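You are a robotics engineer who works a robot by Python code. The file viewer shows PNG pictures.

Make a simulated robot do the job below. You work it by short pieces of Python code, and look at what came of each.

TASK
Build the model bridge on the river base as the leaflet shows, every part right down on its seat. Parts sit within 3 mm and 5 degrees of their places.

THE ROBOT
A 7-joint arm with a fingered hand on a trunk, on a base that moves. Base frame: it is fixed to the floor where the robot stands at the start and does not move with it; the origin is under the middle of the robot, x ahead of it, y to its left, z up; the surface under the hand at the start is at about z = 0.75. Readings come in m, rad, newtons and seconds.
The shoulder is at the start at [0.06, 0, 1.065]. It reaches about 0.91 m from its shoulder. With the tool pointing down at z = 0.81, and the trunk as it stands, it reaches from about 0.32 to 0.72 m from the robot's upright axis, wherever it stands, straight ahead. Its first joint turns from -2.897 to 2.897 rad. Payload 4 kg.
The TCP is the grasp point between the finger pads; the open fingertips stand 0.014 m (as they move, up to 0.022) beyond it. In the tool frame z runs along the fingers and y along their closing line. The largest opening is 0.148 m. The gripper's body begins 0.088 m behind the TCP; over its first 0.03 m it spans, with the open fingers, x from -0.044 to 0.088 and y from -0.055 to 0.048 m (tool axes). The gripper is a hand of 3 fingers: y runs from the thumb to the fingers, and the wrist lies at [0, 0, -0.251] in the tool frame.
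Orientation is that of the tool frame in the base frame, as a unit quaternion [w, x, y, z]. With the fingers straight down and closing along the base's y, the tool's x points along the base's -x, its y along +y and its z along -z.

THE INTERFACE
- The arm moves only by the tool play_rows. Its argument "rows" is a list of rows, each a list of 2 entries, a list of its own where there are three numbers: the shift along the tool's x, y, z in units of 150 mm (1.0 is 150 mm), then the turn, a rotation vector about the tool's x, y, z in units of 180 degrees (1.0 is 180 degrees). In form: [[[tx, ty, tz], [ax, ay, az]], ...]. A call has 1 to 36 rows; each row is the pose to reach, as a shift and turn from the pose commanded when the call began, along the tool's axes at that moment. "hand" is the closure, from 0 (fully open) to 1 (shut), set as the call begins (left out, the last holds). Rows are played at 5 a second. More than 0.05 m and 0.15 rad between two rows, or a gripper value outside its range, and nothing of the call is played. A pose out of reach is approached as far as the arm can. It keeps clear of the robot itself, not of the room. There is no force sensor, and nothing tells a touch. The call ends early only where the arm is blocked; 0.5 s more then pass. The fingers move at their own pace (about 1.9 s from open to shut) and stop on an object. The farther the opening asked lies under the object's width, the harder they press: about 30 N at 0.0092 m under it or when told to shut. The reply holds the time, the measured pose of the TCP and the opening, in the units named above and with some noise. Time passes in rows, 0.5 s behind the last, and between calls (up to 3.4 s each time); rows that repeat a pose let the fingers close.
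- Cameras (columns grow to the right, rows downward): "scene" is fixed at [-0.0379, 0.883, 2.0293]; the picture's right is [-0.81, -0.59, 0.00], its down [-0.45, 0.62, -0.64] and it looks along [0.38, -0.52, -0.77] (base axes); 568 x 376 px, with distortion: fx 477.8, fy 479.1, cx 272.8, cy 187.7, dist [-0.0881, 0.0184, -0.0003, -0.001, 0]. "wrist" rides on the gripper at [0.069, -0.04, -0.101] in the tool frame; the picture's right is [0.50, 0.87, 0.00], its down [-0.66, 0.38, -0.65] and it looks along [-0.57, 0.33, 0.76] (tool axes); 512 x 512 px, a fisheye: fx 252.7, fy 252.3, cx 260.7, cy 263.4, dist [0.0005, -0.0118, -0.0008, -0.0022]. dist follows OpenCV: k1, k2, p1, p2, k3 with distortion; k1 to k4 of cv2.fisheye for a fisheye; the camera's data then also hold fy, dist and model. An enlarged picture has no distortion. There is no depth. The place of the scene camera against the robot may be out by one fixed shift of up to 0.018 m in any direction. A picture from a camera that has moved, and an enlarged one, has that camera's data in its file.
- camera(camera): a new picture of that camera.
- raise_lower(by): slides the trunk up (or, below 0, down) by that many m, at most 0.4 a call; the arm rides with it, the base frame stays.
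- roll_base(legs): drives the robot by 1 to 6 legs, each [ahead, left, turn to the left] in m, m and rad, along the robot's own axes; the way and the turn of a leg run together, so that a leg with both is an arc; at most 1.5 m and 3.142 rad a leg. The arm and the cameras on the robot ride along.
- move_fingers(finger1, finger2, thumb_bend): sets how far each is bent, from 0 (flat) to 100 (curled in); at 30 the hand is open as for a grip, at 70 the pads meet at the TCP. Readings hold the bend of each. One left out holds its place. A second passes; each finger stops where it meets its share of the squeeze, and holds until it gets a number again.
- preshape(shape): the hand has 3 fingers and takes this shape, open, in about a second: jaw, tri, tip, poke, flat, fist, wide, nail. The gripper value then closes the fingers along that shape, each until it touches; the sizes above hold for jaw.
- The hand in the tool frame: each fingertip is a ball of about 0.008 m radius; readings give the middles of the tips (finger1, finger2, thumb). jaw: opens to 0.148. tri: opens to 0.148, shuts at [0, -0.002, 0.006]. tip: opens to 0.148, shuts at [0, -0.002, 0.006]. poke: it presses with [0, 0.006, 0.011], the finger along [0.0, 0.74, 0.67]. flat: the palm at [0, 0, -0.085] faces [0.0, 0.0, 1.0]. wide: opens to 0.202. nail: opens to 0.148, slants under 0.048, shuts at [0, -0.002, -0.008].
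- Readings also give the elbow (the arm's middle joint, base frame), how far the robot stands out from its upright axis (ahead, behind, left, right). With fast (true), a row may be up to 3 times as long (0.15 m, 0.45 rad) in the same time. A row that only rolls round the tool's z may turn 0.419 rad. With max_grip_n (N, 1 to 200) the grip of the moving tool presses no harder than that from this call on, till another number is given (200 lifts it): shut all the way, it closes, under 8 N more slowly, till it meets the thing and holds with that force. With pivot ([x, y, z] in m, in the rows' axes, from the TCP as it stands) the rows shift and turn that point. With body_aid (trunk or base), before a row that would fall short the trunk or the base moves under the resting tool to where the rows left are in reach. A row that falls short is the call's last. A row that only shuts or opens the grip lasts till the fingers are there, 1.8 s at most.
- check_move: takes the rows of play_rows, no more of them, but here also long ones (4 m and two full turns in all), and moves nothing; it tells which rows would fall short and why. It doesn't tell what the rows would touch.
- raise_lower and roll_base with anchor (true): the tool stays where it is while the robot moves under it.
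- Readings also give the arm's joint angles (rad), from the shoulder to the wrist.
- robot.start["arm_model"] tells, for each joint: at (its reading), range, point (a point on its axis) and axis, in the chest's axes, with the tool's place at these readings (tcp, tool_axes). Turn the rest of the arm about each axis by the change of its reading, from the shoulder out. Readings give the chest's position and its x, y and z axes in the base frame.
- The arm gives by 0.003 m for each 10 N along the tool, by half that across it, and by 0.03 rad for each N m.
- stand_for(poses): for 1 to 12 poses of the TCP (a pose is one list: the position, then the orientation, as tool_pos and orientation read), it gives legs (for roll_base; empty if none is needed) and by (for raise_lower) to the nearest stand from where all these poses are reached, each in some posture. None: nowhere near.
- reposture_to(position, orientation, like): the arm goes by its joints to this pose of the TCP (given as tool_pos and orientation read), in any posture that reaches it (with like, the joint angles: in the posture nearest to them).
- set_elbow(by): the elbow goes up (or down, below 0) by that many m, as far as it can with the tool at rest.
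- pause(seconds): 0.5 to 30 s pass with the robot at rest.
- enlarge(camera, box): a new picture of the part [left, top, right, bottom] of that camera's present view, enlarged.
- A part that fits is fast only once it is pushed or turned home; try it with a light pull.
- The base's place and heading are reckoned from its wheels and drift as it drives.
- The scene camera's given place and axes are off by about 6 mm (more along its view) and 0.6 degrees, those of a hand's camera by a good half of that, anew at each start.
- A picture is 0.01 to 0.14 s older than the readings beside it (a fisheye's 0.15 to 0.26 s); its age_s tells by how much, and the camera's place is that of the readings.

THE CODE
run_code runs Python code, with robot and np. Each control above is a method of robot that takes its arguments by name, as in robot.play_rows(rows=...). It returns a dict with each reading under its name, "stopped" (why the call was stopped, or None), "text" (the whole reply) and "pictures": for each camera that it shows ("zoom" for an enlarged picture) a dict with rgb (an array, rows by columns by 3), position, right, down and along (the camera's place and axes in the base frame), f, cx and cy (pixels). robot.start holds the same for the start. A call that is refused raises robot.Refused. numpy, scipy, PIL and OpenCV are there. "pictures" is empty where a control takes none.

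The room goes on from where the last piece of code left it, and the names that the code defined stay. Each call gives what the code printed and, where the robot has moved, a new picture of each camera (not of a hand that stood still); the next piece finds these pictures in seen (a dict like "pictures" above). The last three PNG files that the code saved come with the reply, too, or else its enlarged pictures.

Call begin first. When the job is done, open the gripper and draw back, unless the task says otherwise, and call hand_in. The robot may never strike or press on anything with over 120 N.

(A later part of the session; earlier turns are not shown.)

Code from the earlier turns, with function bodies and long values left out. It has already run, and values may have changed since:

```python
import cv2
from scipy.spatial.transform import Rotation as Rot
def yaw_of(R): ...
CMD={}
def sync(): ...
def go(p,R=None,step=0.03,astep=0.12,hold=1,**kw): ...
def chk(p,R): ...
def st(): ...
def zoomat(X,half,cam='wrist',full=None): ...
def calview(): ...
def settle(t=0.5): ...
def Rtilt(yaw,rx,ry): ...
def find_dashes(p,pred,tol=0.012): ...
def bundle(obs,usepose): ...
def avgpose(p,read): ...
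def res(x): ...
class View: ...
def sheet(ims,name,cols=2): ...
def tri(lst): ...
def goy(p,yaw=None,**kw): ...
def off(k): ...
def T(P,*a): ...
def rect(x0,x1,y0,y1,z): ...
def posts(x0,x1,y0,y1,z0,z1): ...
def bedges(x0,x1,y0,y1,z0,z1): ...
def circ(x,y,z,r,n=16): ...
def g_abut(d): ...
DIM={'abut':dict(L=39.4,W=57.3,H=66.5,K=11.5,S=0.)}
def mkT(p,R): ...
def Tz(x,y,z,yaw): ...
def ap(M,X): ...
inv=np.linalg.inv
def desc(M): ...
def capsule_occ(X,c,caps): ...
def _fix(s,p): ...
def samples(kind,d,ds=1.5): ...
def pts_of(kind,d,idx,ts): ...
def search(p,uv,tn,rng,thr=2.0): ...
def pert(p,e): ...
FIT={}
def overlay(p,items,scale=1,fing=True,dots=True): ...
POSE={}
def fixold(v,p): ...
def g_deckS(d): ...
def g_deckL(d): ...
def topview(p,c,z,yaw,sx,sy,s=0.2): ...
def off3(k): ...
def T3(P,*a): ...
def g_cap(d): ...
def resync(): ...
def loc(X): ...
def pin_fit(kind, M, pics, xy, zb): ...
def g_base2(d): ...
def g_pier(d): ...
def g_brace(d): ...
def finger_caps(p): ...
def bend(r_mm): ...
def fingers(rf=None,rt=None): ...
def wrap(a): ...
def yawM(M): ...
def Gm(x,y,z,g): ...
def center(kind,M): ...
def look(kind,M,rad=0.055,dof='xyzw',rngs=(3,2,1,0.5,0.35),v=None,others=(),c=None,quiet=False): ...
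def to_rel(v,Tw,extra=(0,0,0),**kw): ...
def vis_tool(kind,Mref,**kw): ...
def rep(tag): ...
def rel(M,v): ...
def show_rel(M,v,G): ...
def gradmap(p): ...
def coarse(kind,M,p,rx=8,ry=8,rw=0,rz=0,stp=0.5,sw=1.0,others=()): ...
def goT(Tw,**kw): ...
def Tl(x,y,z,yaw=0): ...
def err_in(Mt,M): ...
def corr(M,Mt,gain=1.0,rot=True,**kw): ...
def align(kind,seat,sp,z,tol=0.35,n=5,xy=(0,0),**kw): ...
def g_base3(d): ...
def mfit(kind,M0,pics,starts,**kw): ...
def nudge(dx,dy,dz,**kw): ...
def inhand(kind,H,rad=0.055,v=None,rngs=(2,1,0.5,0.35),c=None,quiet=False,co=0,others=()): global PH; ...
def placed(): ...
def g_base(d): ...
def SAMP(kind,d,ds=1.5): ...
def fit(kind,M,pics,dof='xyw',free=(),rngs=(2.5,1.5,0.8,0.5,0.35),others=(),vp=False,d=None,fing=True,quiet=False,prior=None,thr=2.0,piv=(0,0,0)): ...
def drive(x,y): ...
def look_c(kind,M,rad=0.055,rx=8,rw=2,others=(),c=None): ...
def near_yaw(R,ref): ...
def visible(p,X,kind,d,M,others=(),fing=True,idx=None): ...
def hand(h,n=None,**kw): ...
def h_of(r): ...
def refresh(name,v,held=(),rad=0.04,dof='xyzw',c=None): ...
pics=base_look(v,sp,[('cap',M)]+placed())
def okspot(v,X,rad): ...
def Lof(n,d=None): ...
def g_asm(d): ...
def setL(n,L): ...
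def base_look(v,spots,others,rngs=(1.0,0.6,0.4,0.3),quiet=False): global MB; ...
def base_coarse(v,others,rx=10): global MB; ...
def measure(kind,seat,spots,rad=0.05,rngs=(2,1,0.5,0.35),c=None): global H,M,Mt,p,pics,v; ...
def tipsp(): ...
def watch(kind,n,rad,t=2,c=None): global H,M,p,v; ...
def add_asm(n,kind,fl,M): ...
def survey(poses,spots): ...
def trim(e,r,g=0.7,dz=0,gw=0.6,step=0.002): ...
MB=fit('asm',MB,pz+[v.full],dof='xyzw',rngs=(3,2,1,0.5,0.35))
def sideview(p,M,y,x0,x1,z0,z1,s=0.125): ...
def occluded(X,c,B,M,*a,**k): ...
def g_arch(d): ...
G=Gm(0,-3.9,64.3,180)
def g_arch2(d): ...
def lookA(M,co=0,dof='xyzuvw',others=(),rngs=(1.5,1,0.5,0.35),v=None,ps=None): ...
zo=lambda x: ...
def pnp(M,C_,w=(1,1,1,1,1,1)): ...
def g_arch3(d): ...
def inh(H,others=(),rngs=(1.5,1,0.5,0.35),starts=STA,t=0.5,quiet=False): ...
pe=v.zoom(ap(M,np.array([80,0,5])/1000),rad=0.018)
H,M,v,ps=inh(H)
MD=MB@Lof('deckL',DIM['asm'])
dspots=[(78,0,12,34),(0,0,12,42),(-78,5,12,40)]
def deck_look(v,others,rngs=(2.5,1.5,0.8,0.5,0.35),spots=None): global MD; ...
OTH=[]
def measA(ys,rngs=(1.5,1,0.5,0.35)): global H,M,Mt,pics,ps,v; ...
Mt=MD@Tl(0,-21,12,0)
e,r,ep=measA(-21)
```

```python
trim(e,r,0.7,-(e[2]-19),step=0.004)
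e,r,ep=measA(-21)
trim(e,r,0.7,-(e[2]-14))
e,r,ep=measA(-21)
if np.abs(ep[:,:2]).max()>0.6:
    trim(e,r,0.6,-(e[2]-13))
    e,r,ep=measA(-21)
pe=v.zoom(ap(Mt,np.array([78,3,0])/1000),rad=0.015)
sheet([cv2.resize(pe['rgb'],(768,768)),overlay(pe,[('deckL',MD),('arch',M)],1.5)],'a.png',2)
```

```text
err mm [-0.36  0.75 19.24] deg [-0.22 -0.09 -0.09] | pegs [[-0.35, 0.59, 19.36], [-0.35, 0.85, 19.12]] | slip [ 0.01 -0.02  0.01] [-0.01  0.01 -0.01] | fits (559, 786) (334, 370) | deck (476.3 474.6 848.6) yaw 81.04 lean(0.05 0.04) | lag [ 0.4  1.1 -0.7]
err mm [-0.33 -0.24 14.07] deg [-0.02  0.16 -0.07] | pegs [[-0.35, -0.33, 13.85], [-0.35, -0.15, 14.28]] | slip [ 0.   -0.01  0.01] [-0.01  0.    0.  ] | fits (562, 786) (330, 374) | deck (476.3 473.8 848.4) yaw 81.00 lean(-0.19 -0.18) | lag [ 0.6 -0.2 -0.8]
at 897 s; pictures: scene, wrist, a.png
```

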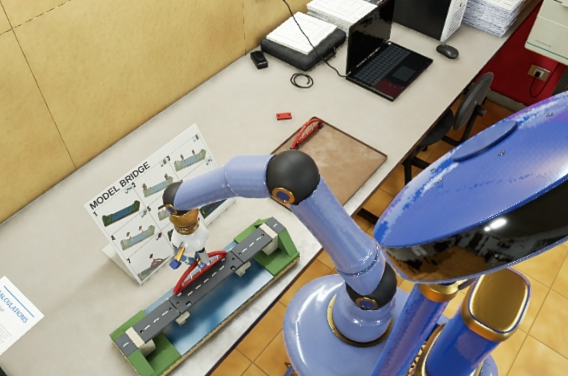

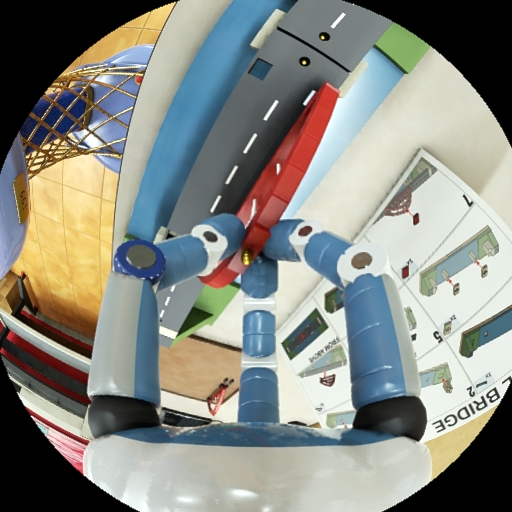

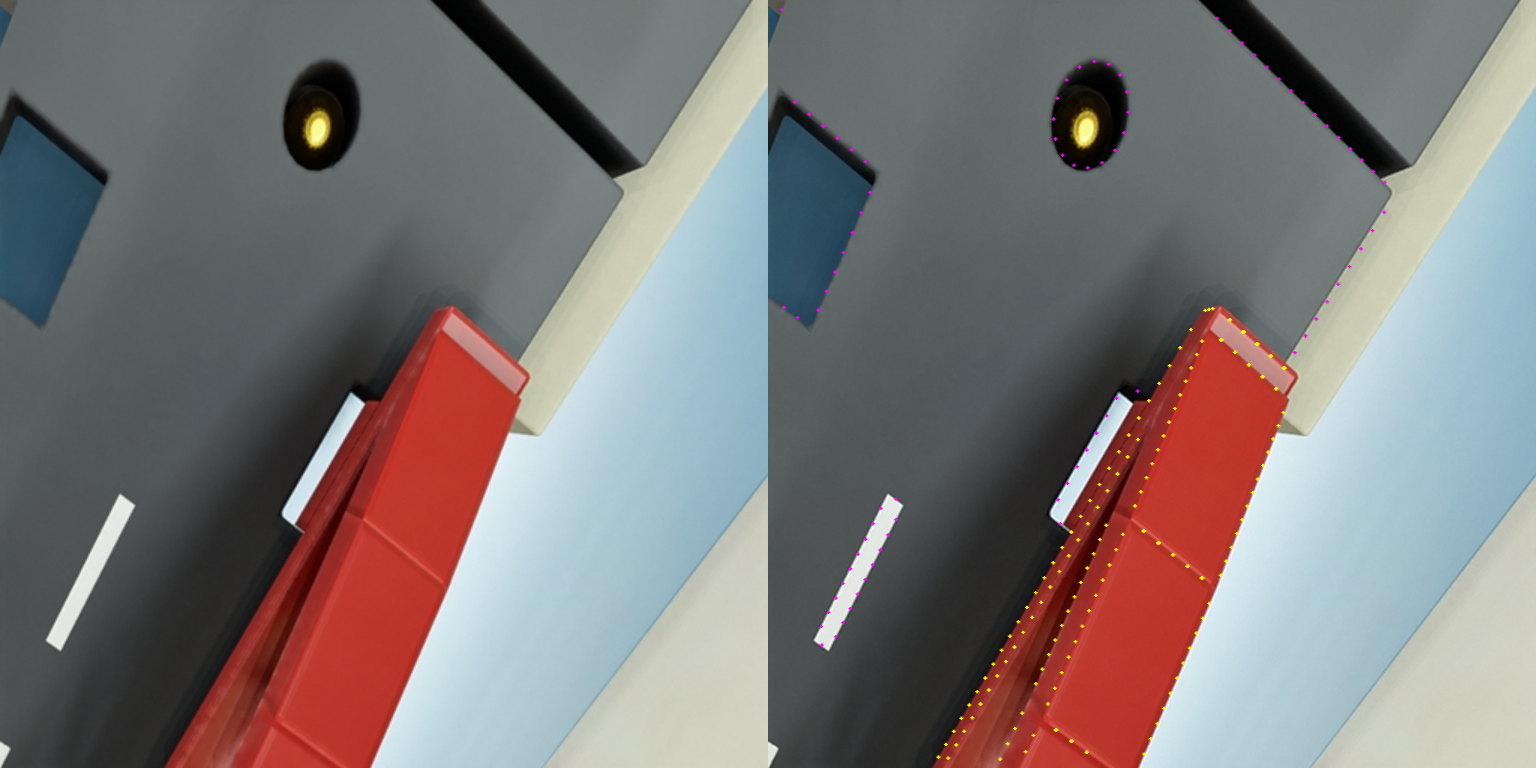

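```python
for k in range(6):
    H0=H.copy()
    dz=-min(3.0,e[2]+0.3)
    trim(e,r,0.45,dz,gw=0.3)
    e,r,ep=measA(-21)
    D=inv(H0)@H
    if np.abs(D[:3,3]).max()>0.0009 or np.abs(np.degrees(Rot.from_matrix(D[:3,:3]).as_rotvec())).max()>0.8 or e[2]<0.3: break
pe=v.zoom(ap(Mt,np.array([78,3,0])/1000),rad=0.015)
sheet([cv2.resize(pe['rgb'],(768,768)),overlay(pe,[('deckL',MD),('arch',M)],1.5)],'a.png',2)
```

```text
err mm [ 0.16 -0.04 11.08] deg [-0.02  0.22 -0.05] | pegs [[0.13, -0.11, 10.78], [0.13, 0.03, 11.38]] | slip [ 0.   -0.02 -0.01] [-0.02 -0.01  0.  ] | fits (561, 786) (310, 352) | deck (475.8 474.3 849.0) yaw 80.96 lean(-0.21 -0.28) | lag [ 0.1  0.6 -0.2]
err mm [-0.31  0.48  8.25] deg [-0.04  0.14 -0.05] | pegs [[-0.33, 0.4, 8.07], [-0.33, 0.55, 8.43]] | slip [ 0.02 -0.03 -0.  ] [-0.02 -0.02  0.01] | fits (569, 786) (323, 365) | deck (476.2 474.2 848.8) yaw 81.01 lean(-0.21 -0.17) | lag [-0.2  0.2 -0.2]
err mm [-0.01  0.23  4.8 ] deg [ 0.13  0.16 -0.04] | pegs [[-0.03, 0.19, 4.58], [-0.03, 0.31, 5.01]] | slip [-0.01  0.01  0.  ] [ 0.01  0.01 -0.01] | fits (563, 786) (338, 359) | deck (475.7 474.0 848.8) yaw 80.99 lean(-0.35 -0.12) | lag [-0.5  0.2 -0.7]
err mm [-0.02  0.11  2.34] deg [-0.27 -0.2  -0.08] | pegs [[0.01, -0.05, 2.61], [0.01, 0.18, 2.07]] | slip [ 0.   -0.02 -0.01] [-0.02 -0.    0.01] | fits (589, 786) (324, 363) | deck (475.6 473.8 849.4) yaw 81.01 lean(0.07 0.10) | lag [-0.5 -0.   0.4]
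err mm [0.04 0.16 1.2 ] deg [-0.12 -0.03 -0.12] | pegs [[0.05, -0.02, 1.24], [0.05, 0.3, 1.15]] | slip [-0.1   0.2   0.59] [ 0.17  0.14 -0.03] | fits (543, 780) (318, 358) | deck (475.1 474.4 848.2) yaw 81.05 lean(0.04 0.11) | lag [-1.   0.8  0.1]
err mm [-0.07  0.15  1.32] deg [-0.52 -0.06 -0.1 ] | pegs [[-0.06, -0.07, 1.4], [-0.06, 0.21, 1.23]] | slip [ 0.09 -0.43  0.42] [-0.42  0.02 -0.02] | fits (546, 791) (317, 360) | deck (475.6 474.4 848.5) yaw 81.01 lean(0.07 0.14) | lag [-1.   0.6  1.6]
at 904 s; pictures: scene, wrist, a.png
```

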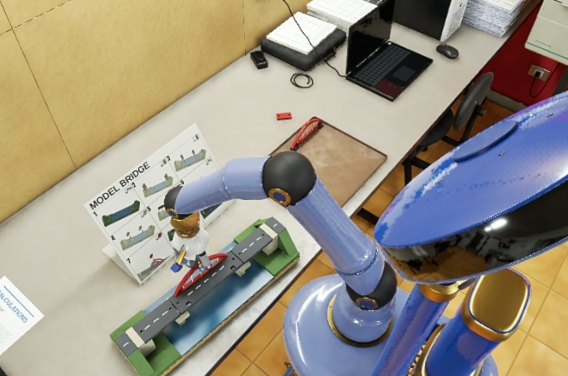

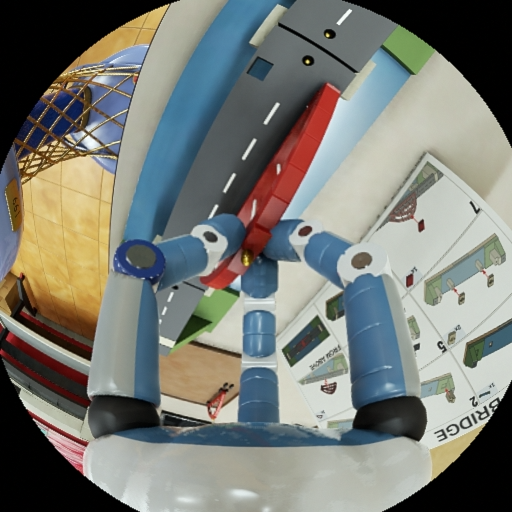

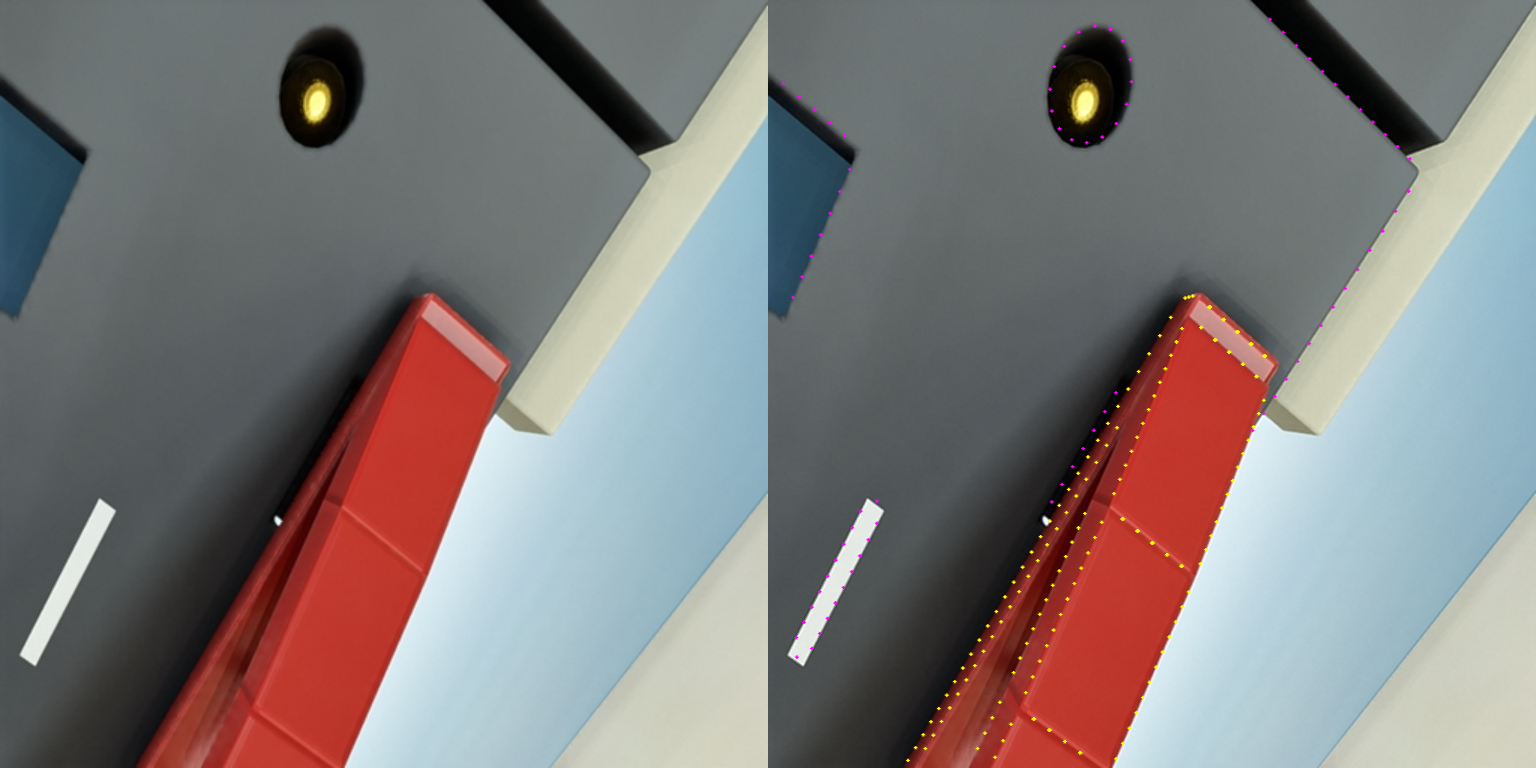

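```python
nudge(0,0,1.5,step=0.002)
hand(h_of(27))
settle(0.5); v=View(); H=inv(mkT(v.p,v.R))@M
e,r,ep=measA(-21,rngs=(2.5,1.5,1,0.5,0.35))
nudge(0,0,45,step=0.008)
settle(0.5); v=View(); H=inv(mkT(v.p,v.R))@M
e,r,ep=measA(-21,rngs=(2.5,1.5,1,0.5,0.35))
MAr1=M.copy()
sheet([overlay(q,[('deckL',MD),('arch',M)],1.0) for q in pics+ps],'a.png',3)
```

```text
tips [[22.4, 13.2, 5.7], [-21.7, 12.9, 5.7], [0.1, -26.5, 6.3]] w 0.0367
err mm [-0.02  0.15  1.21] deg [ 0.1  -0.12 -0.11] | pegs [[0.0, 0.02, 1.36], [0.0, 0.33, 1.05]] | slip [ 0.35 -0.85 -0.56] [ 0.63 -0.13  0.09] | fits (736, 1141) (284, 332) | deck (476.4 474.5 848.1) yaw 81.11 lean(0.06 0.06) | lag [-0.1  0.7 -1.7]
err mm [0.08 0.03 1.05] deg [ 0.12 -0.1  -0.05] | pegs [[0.09, -0.03, 1.19], [0.09, 0.11, 0.92]] | slip [-0.64  0.28  1.6 ] [-0.11 -0.    0.  ] | fits (720, 830) (334, 380) | deck (476.0 473.6 849.1) yaw 81.05 lean(-0.06 0.06) | lag [ 0.2 -0.9  0.8]
at 911 s; pictures: scene, wrist, a.png
```

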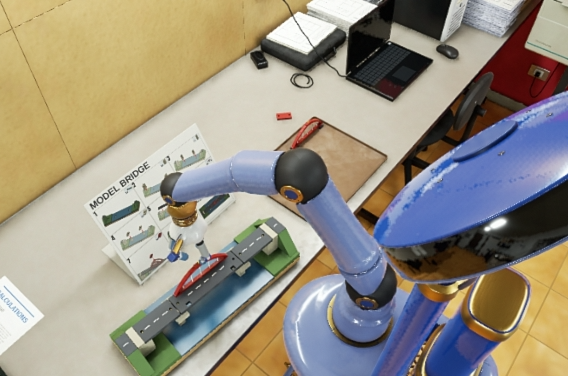

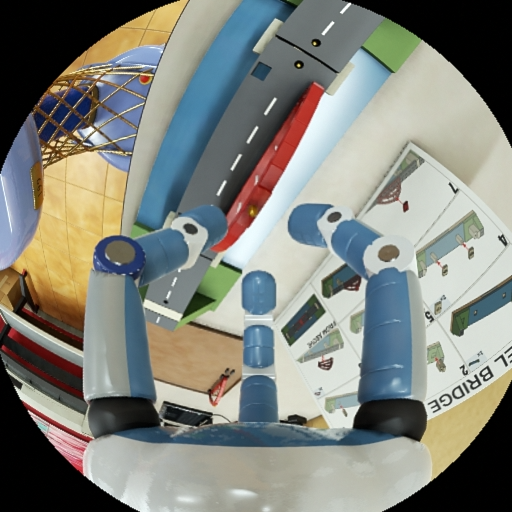

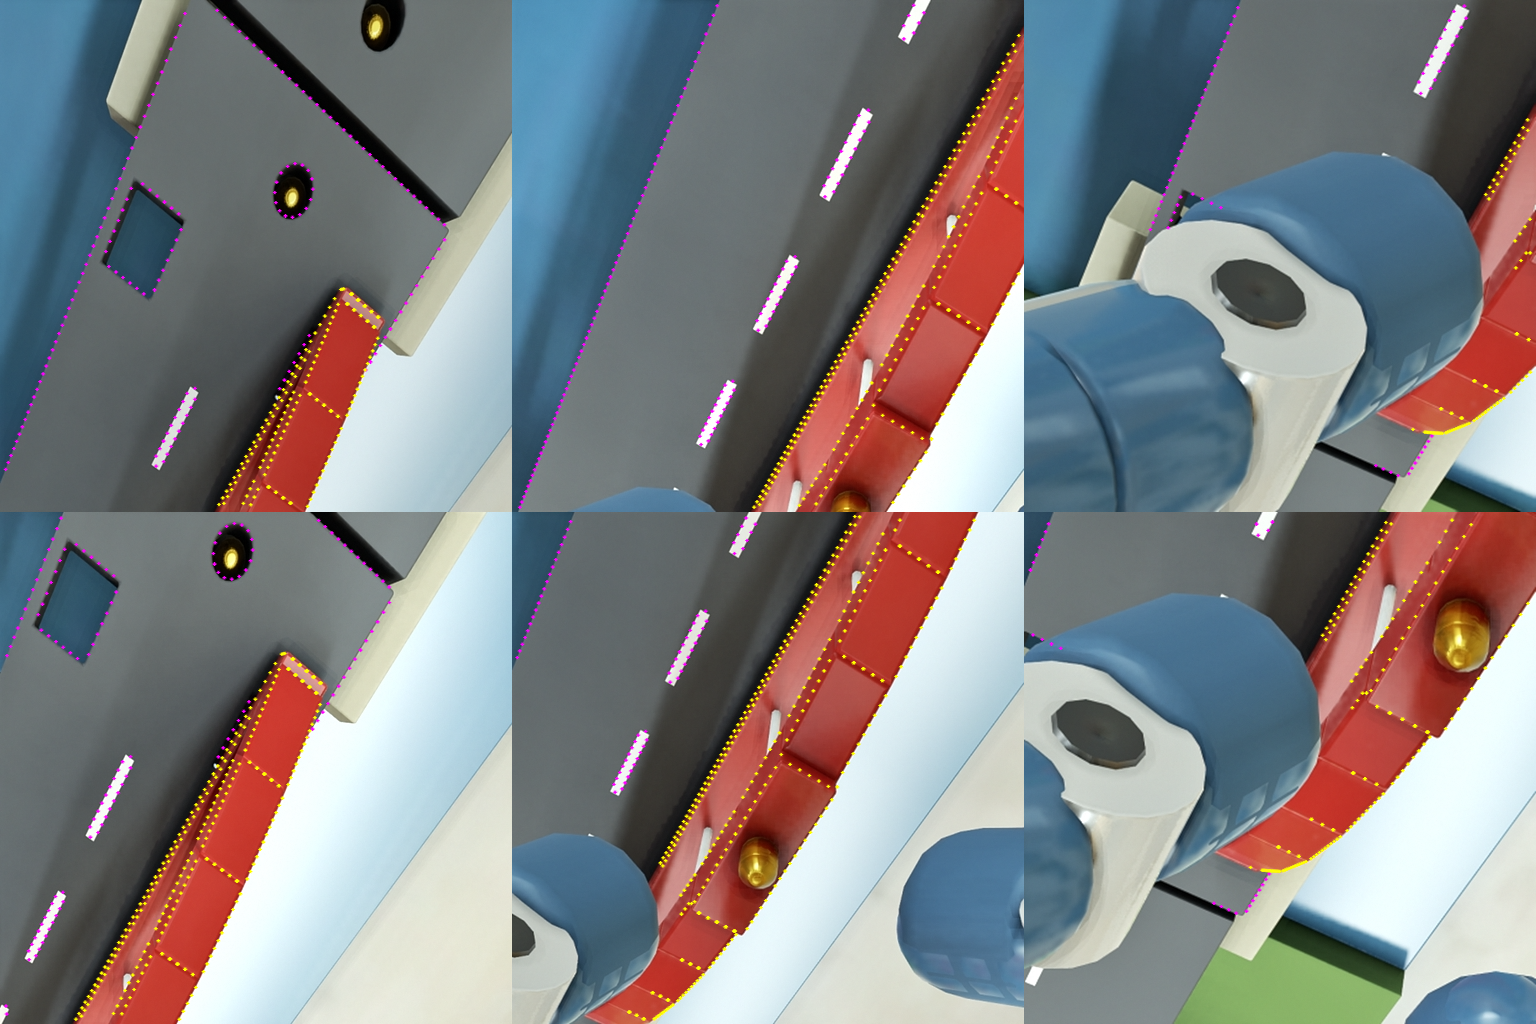

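```python
goy((CMD['p'][0],CMD['p'][1],0.98),CMD['yaw'])
X=ap(MD,np.array([0.038,0.105,0]))
goy((X[0],X[1],0.98),-39); goy((X[0],X[1],0.855),-39,step=0.015); goy(CMD['p']); st(); settle()
v=View(); S1=v.zoom(ap(MD,np.array([78,-16,14])/1000),rad=0.016); S2=v.zoom(ap(MD,np.array([0,-16,14])/1000),rad=0.02); S3=v.zoom(ap(MD,np.array([40,-16,25])/1000),rad=0.07)
sheet([np.ascontiguousarray(cv2.resize(q['rgb'],(768,768),interpolation=cv2.INTER_CUBIC)[::-1,::-1]) for q in (S1,S2,S3)],'a.png',2)
```

```text
tool [0.3791 0.5283 0.8553] yaw -39.14 tilt 0.08 err mm [1.   0.78 0.27] rot [-0.06 -0.06 -0.14] read [0.3798, 0.5272, 0.856] q [-0.424, 0.459, 0.108, 2.248, -0.117, 0.442, -0.243] w 0.0367 [60.0, 61.0, 60.0]
at 917 s; pictures: scene, wrist, a.png
```

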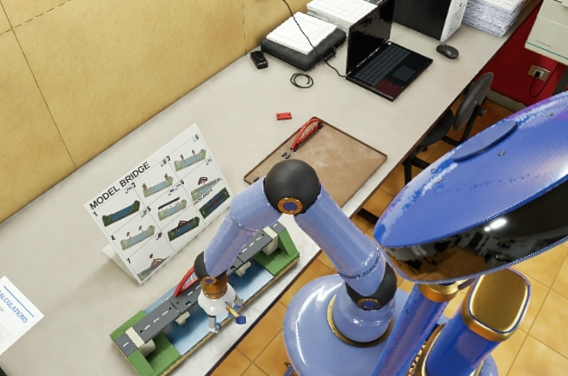

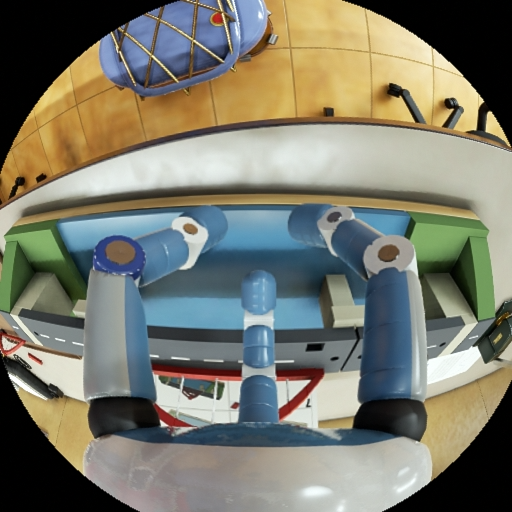

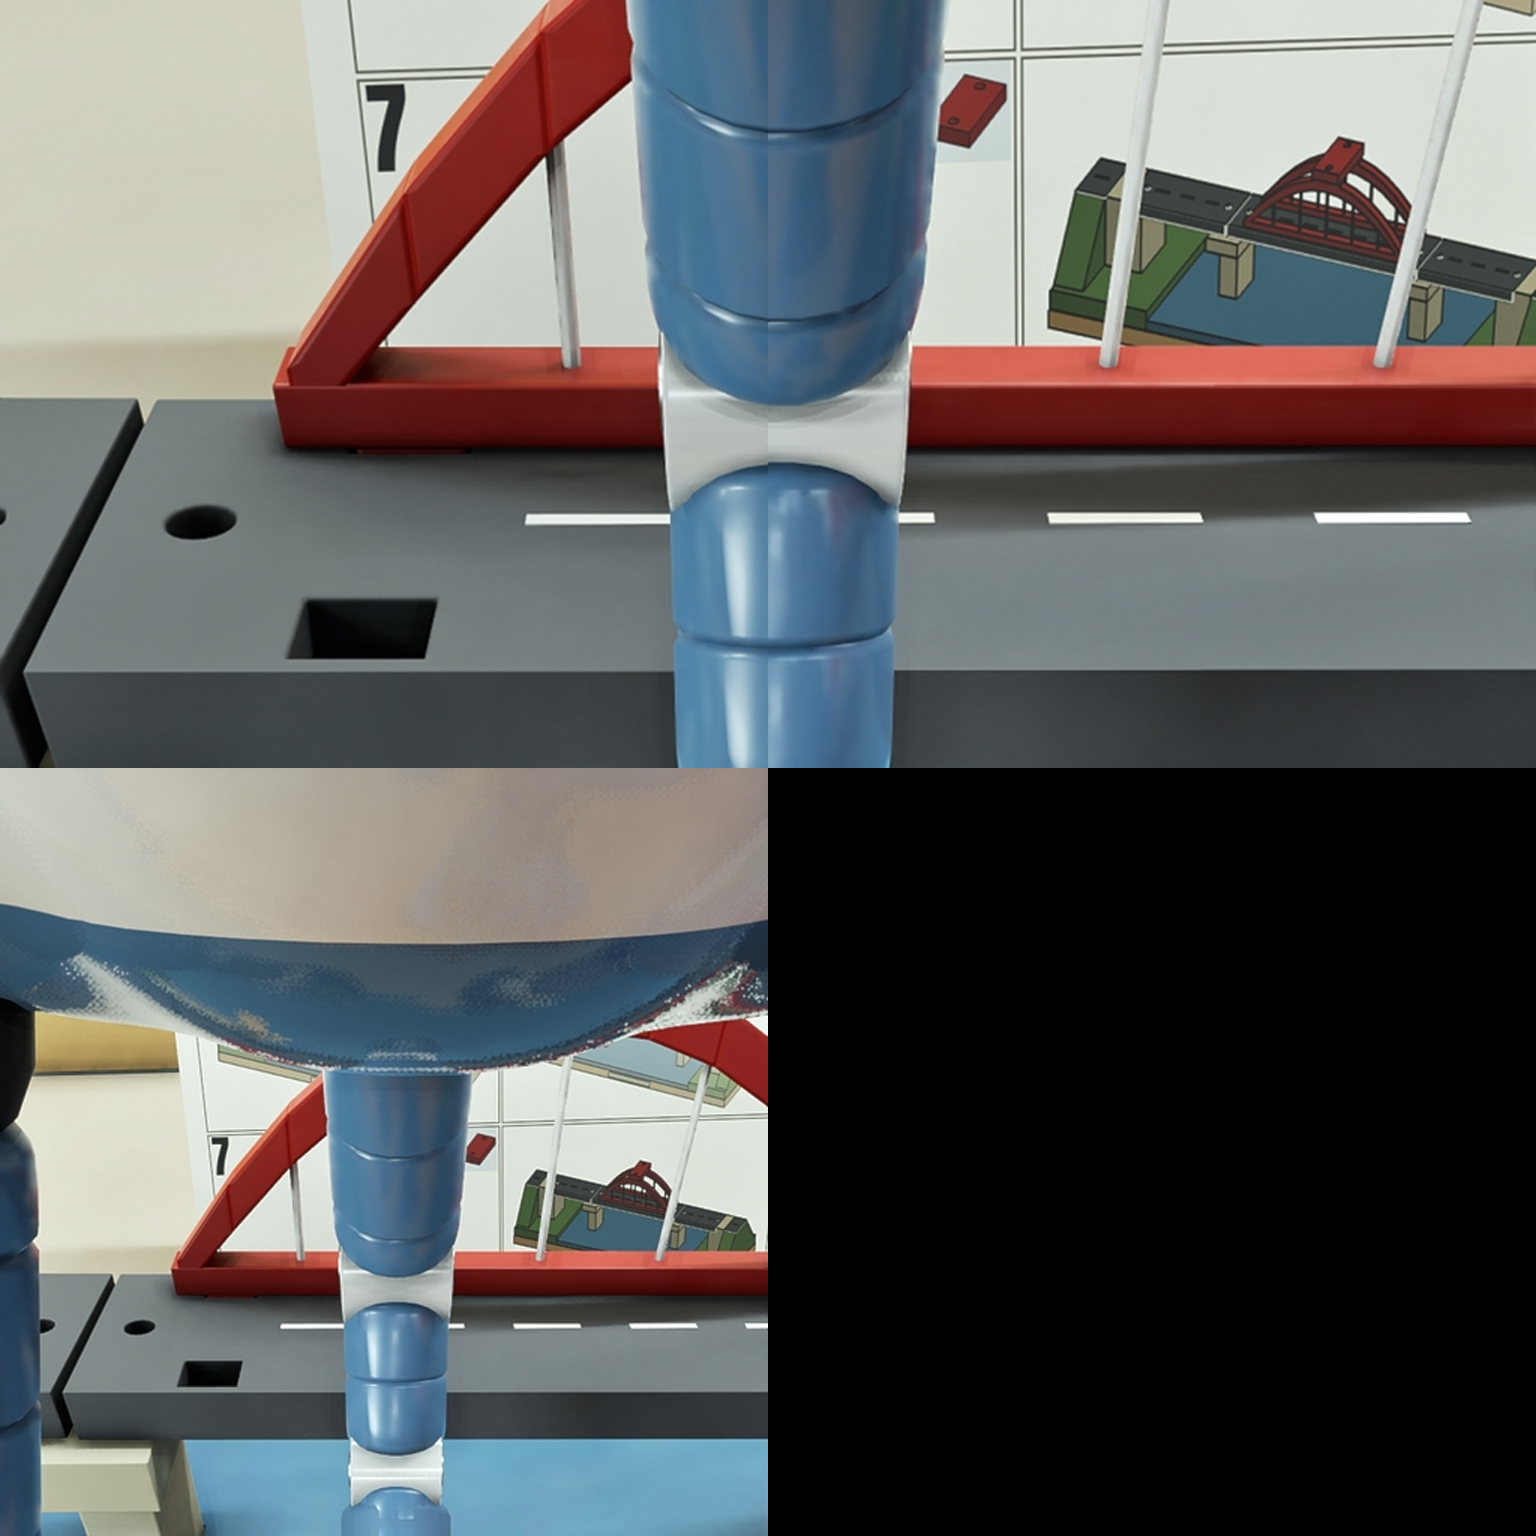

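```python
L1=inv(MD)@MAr1; OTH=[('arch',L1)]; print(desc(L1))
goy((CMD['p'][0],CMD['p'][1],0.99),-39,step=0.02)
goy((0.46,0.36,0.99),-93)
drive(0.02,-0.08); drive(0.10,-0.12)
hand(h_of(30),max_grip_n=8)
M=POSE['arch1']@Tl(-210,0,0,0); M=Tz(*M[:3,3],yawM(M)); print(desc(M))
Tw=M@Gm(0,-3.9,115,180)
goy((Tw[0,3],Tw[1,3],0.93),yaw_of(Tw[:3,:3])); goy(Tw[:3,3],step=0.012); goy(CMD['p']); st(); settle()
v=View(); p=v.zoom(ap(M,np.array([10,0,30])/1000),rad=0.09)
M=coarse('arch',M,p,14,14,2,stp=0.7)
M=fit('arch',M,[p],dof='xyzw',rngs=(2,1,0.5))
M,v,ps=lookA(M,v=v); show_rel(M,v,G)
sheet([overlay(q,[('arch',M)],1.0) for q in ps+[p]],'a.png',2)
```

```text
(0.1 -21.0 13.1) yaw -0.05 lean(-0.10 -0.12)
robot [0.0224, -0.0863, 0.011] tool [ 0.4631 -0.0743  0.9914] -93.44403242179617
robot [0.099, -0.1209, 0.013] tool [ 0.5395 -0.108   0.9911] -93.40490045309826
tips [[26.3, 15.1, 5.9], [-24.7, 14.5, 6.4], [0.2, -28.5, 6.2]] w 0.0427
(621.2 -248.1 764.6) yaw 86.69 lean(0.00 0.00)
tool [ 0.6232 -0.2491  0.8801] yaw -93.48 tilt 0.12 err mm [-1.93 -0.8   0.49] rot [ 0.08  0.09 -0.17] read [0.6244, -0.2488, 0.8791] q [0.182, 0.667, -0.141, 1.719, 0.127, 0.766, -0.312] w 0.043 [58.0, 59.0, 58.0]
arch (623.8 -238.8 763.6) yaw 87.06 lean(0.00 0.00) | pts 553/668 inl 330 med 0.115 sd [0.03 0.02 0.07 0.02] {}
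arch (623.6 -238.8 764.0) yaw 87.01 lean(0.24 -0.03) 719 952 [0.02 0.02 0.04 0.03 0.02 0.01]
tool in part frame [-10.05  -0.23 115.68] want [ 0.  -3.9 64.3] rot err [-0.15 -0.06 -0.46]
at 933 s; pictures: scene, wrist, a.png
```

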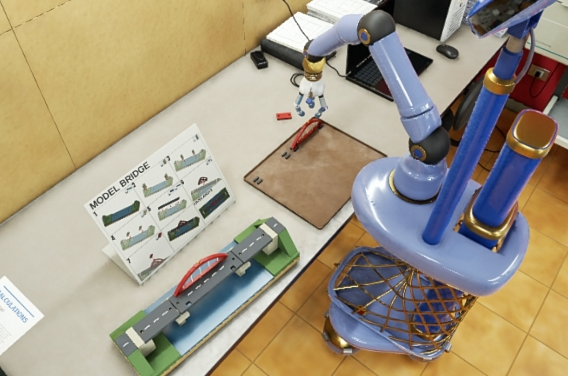

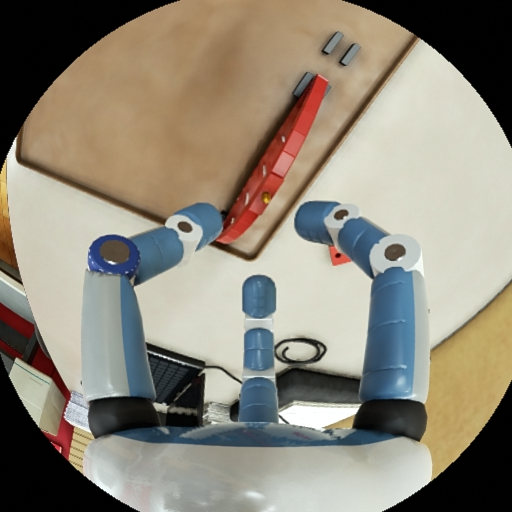

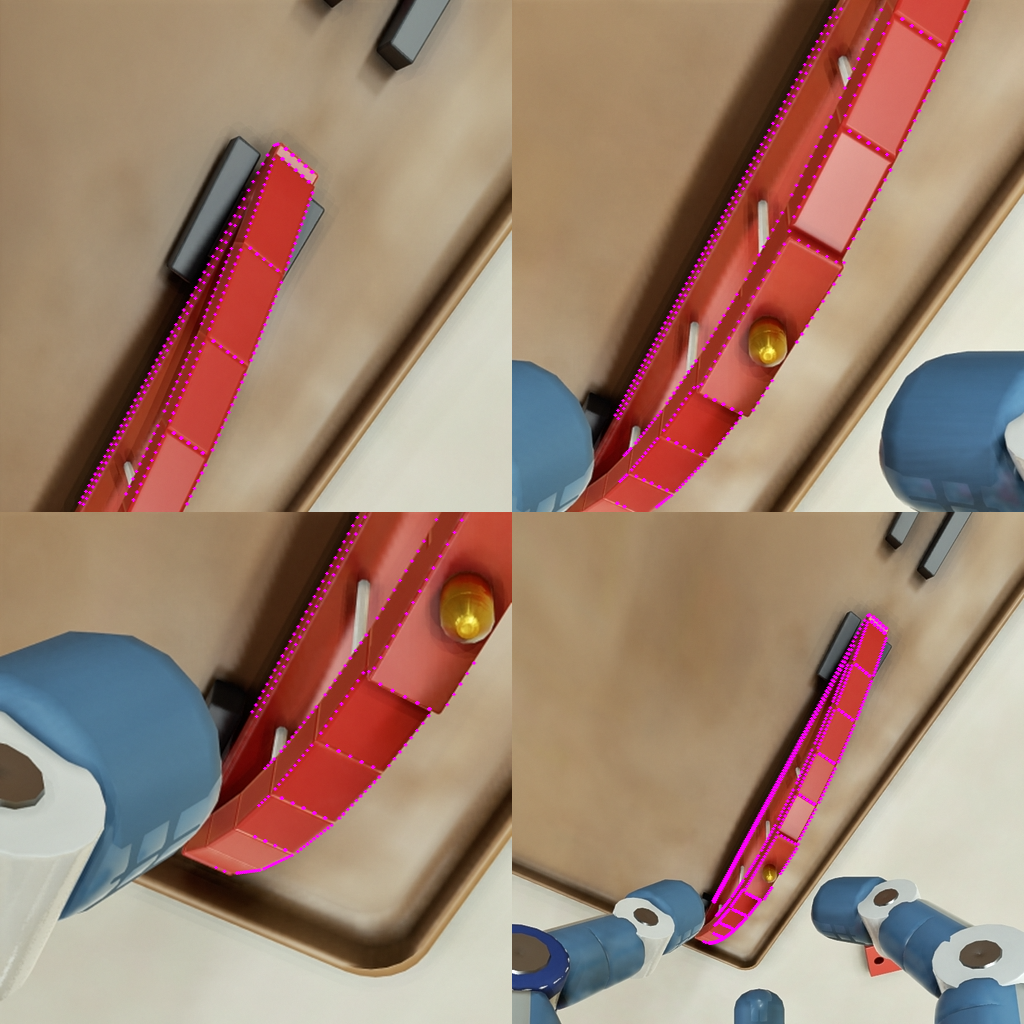

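```python
G=Gm(0,-4.9,64.3,180)
for z_,stp in [(88,0.006),(71,0.004),(64.3,0.003)]:
    Mv=Tz(*M[:3,3],yawM(M))
    to_rel(v,Mv@Gm(0,-4.9,z_,180),step=stp)
    M,v,ps=lookA(M); show_rel(M,v,G)
    if z_==88:
        Tq=rel(M,v)
        if abs(Tq[1,3]*1000+4.9)>3: 
            to_rel(v,Tz(*M[:3,3],yawM(M))@Gm(0,-4.9,86,180),step=0.003); M,v,ps=lookA(M); show_rel(M,v,G)
sheet([overlay(q,[('arch',M)],1.0) for q in ps],'a.png',3)
```

```text
step mm [  4.71   9.85 -27.67] dyaw 0.46
arch (624.4 -238.7 764.4) yaw 86.98 lean(0.20 0.08) 714 1098 [0.02 0.02 0.03 0.02 0.02 0.01]
tool in part frame [ 0.24 -3.96 87.79] want [ 0.  -4.9 64.3] rot err [-0.08 -0.17  0.07]
step mm [  0.63  -0.4  -16.78] dyaw -0.07
arch (623.9 -238.7 764.3) yaw 86.98 lean(0.17 0.11) 724 1135 [0.01 0.02 0.03 0.02 0.02 0.01]
tool in part frame [-0.94 -4.96 71.03] want [ 0.  -4.9 64.3] rot err [-0.11 -0.21  0.06]
step mm [-0.23  0.82 -6.72] dyaw -0.06
arch (624.0 -238.0 764.9) yaw 86.96 lean(0.15 0.18) 772 1171 [0.01 0.02 0.03 0.02 0.02 0.01]
tool in part frame [ 1.36 -4.6  63.86] want [ 0.  -4.9 64.3] rot err [-0.03 -0.32  0.11]
at 938 s; pictures: scene, wrist, a.png
```

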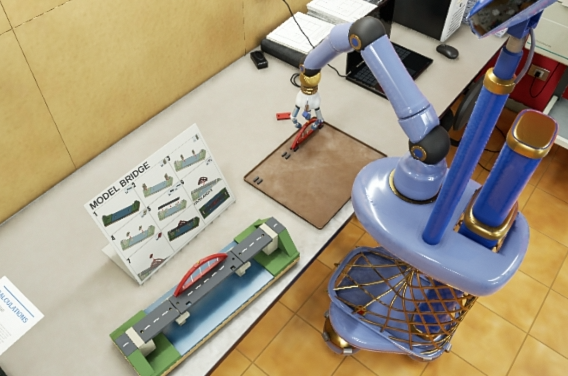

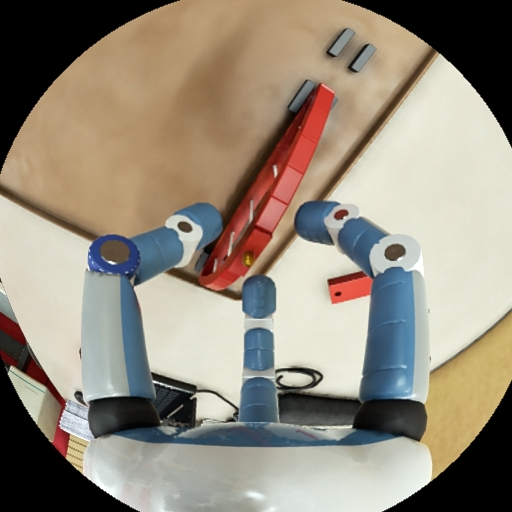

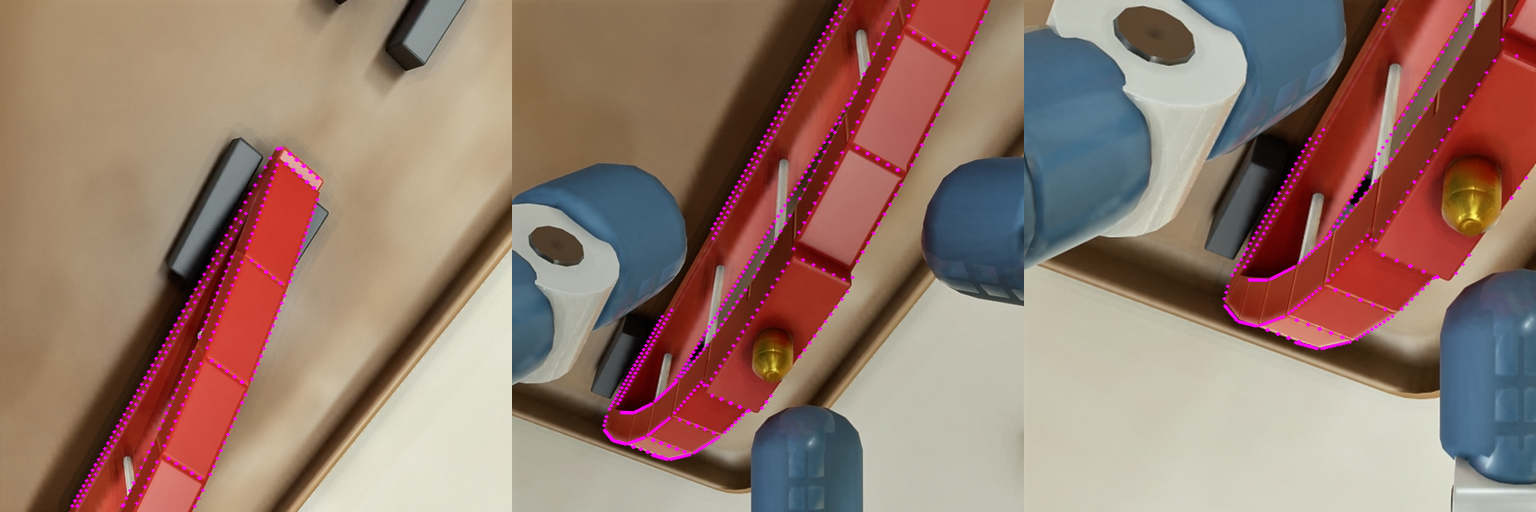

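```python
POSE['arch2']=M.copy(); Mt=Tz(*M[:3,3],yawM(M))
H=inv(mkT(v.p,v.R))@M
nudge(-0.9,-0.2,0.2,step=0.002)
hand(h_of(19.5),max_grip_n=8); settle(); v=View(); H=inv(mkT(v.p,v.R))@M; H,M,v,ps=inh(H)
hand(h_of(14.5),max_grip_n=8); H,M,v,ps=inh(H,rngs=(2.5,1.5,1,0.5,0.35))
H,M,v,ps=inh(H,t=1.5)
nudge(0,0,4,step=0.002)
H,M,v,ps=inh(H,rngs=(2.5,1.5,1,0.5,0.35))
sheet([overlay(q,[('arch',M)],1.0) for q in ps],'a.png',3)
```

```text
tips [[17.3, 9.7, 6.4], [-17.0, 8.8, 6.3], [-0.2, -19.0, 6.3]] w 0.0223
(624.9 -238.9 764.9) yaw 87.11 lean(0.20 0.10) | tool in part [-0.04 -4.36 64.13] [-0.13 -0.18 -0.03] [[17.3, -14.1, 57.8], [-17.0, -13.2, 57.8], [-0.2, 14.6, 57.8]] 602 943
tips [[7.6, 6.4, 3.5], [-7.5, 6.1, 4.0], [0.1, -16.6, 5.4]] w 0.0136
(624.9 -239.7 766.4) yaw 87.04 lean(-0.11 0.82) | tool in part [-0.07 -4.54 62.44] [ 0.23 -0.88  0.04] [[6.4, -9.9, 59.8], [-7.0, -10.7, 58.5], [-0.0, 10.1, 58.0]] 560 796
(625.0 -239.7 766.5) yaw 87.06 lean(-0.19 0.86) | tool in part [-0.1  -4.61 62.39] [ 0.31 -0.91  0.01] [[6.3, -10.0, 59.8], [-7.0, -10.8, 58.5], [-0.0, 10.0, 58.0]] 548 795
(626.2 -240.0 770.7) yaw 88.52 lean(-1.64 1.73) | tool in part [-0.33 -4.88 62.26] [ 1.81 -1.71 -1.45] [[6.2, -10.9, 58.0], [-7.4, -10.8, 58.1], [0.2, 10.6, 57.6]] 548 822
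at 948 s; pictures: scene, wrist, a.png
```

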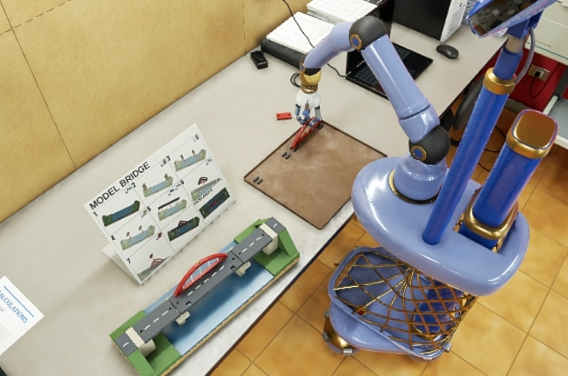

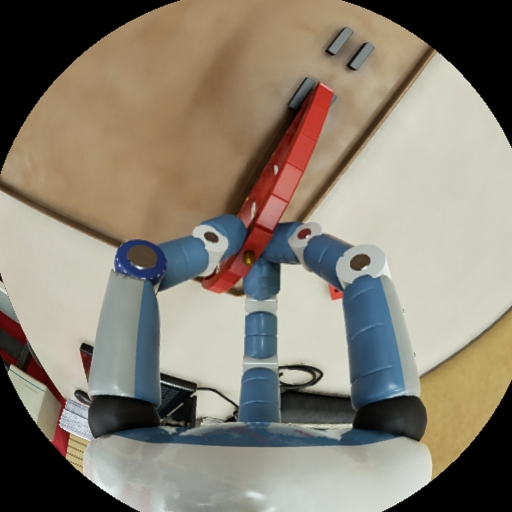

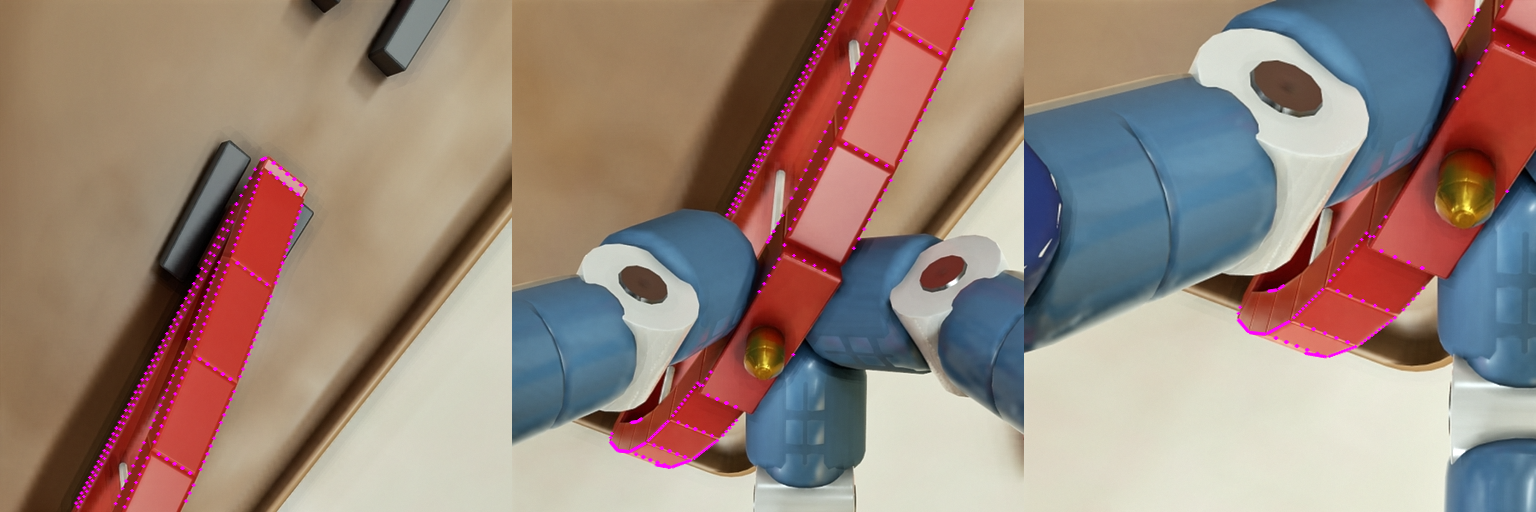

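```python
nudge(0,0,20,step=0.003)
H,M,v,ps=inh(H,rngs=(3.5,2.5,1.5,1,0.5,0.35))
H,M,v,ps=inh(H,t=2)
sheet([overlay(q,[('arch',M)],1.0) for q in ps],'a.png',3)
```

```text
(629.1 -240.0 791.2) yaw 87.22 lean(-3.64 0.88) | tool in part [-0.21 -5.43 62.34] [ 3.69 -0.73 -0.19] [[6.4, -11.2, 57.7], [-7.2, -11.3, 58.1], [0.5, 10.6, 57.9]] 552 796
(629.0 -239.9 791.2) yaw 87.42 lean(-3.50 0.80) | tool in part [-0.23 -5.44 62.35] [ 3.55 -0.67 -0.38] [[6.4, -11.2, 57.8], [-7.2, -11.3, 58.1], [0.5, 10.6, 57.8]] 545 794
at 952 s; pictures: scene, wrist, a.png
```

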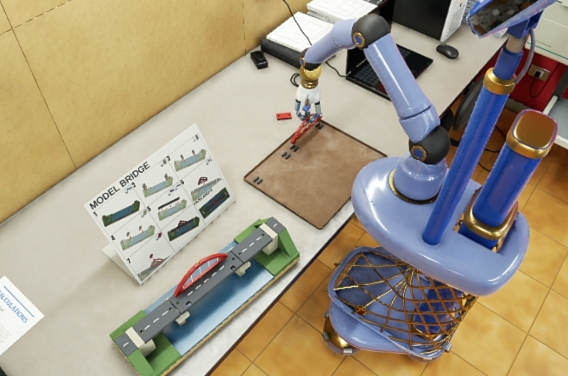

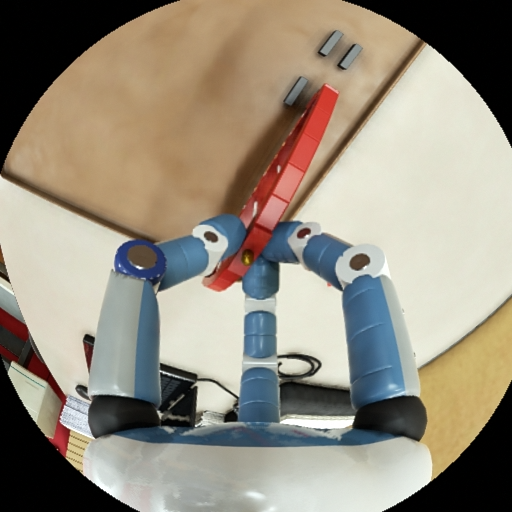

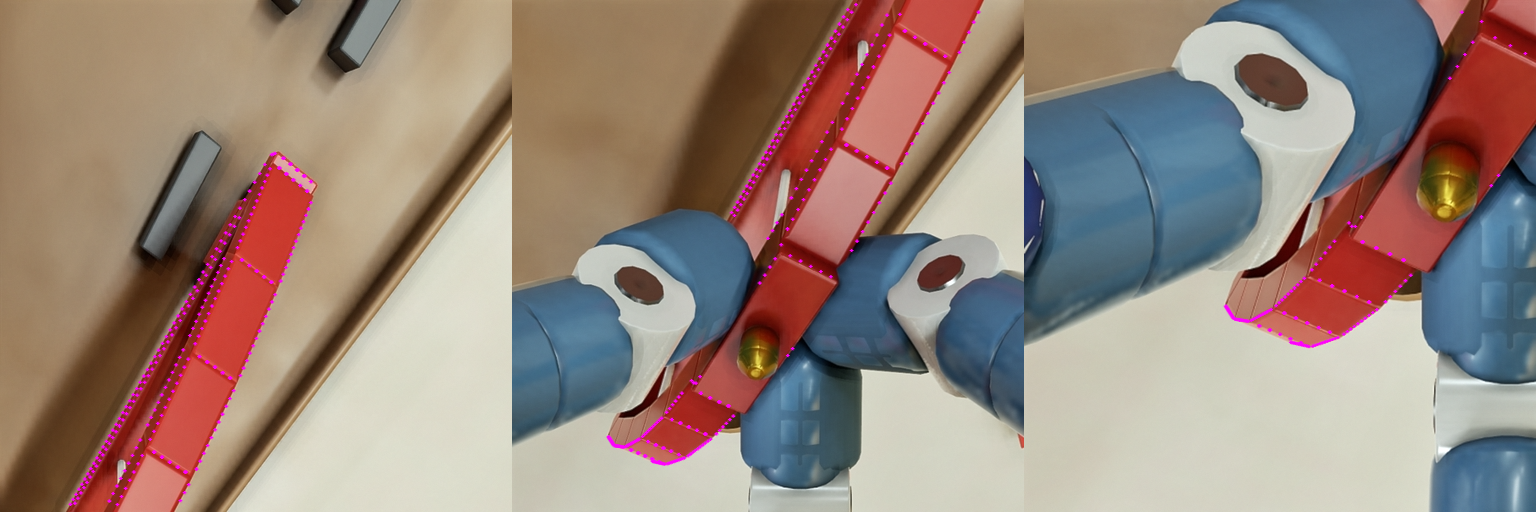

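```python
goy((CMD['p'][0],CMD['p'][1],0.93),step=0.012)
goy((0.525,-0.09,1.025),-97,step=0.015)
H,M,v,ps=inh(H,rngs=(2.5,1.5,1,0.5,0.35))
drive(0.02,-0.08); drive(0.02,0.35)
H,M,v,ps=inh(H,rngs=(2.5,1.5,1,0.5,0.35))
MB0=MB.copy()
base_coarse(v,[('arch',M),('arch',MD@L1)],rx=14)
MD=MB@Lof('deckL',DIM['asm'])
sheet([overlay(v.full,[('asm',MB),('arch',M),('arch',MD@L1)],2.2)],'a.png',1)
```

```text
(524.3 -89.8 962.9) yaw 82.92 lean(-4.63 0.35) | tool in part [-0.06 -5.15 62.09] [ 4.92  0.01 -0.03] [[7.6, -10.7, 58.3], [-7.1, -11.0, 57.8], [0.0, 9.7, 58.7]] 525 775
robot [0.0177, -0.0766, 0.013] tool [ 0.446  -0.0505  1.0243] -97.0751928317606
robot [0.0234, 0.3342, 0.007] tool [0.4487 0.3588 1.0246] -97.42507919177248
(448.9 358.7 962.5) yaw 82.63 lean(-4.96 0.73) | tool in part [-0.03 -5.25 61.94] [ 5.03  0.04 -0.05] [[7.7, -10.7, 58.1], [-7.0, -11.1, 57.6], [0.1, 9.6, 58.5]] 539 772
asm (472.1 471.7 752.7) yaw 81.08 lean(0.00 0.00) | pts 1314/1388 inl 486 med 0.238 sd [0.04 0.08 0.15 0.02] {}
at 964 s; pictures: scene, wrist, a.png
```

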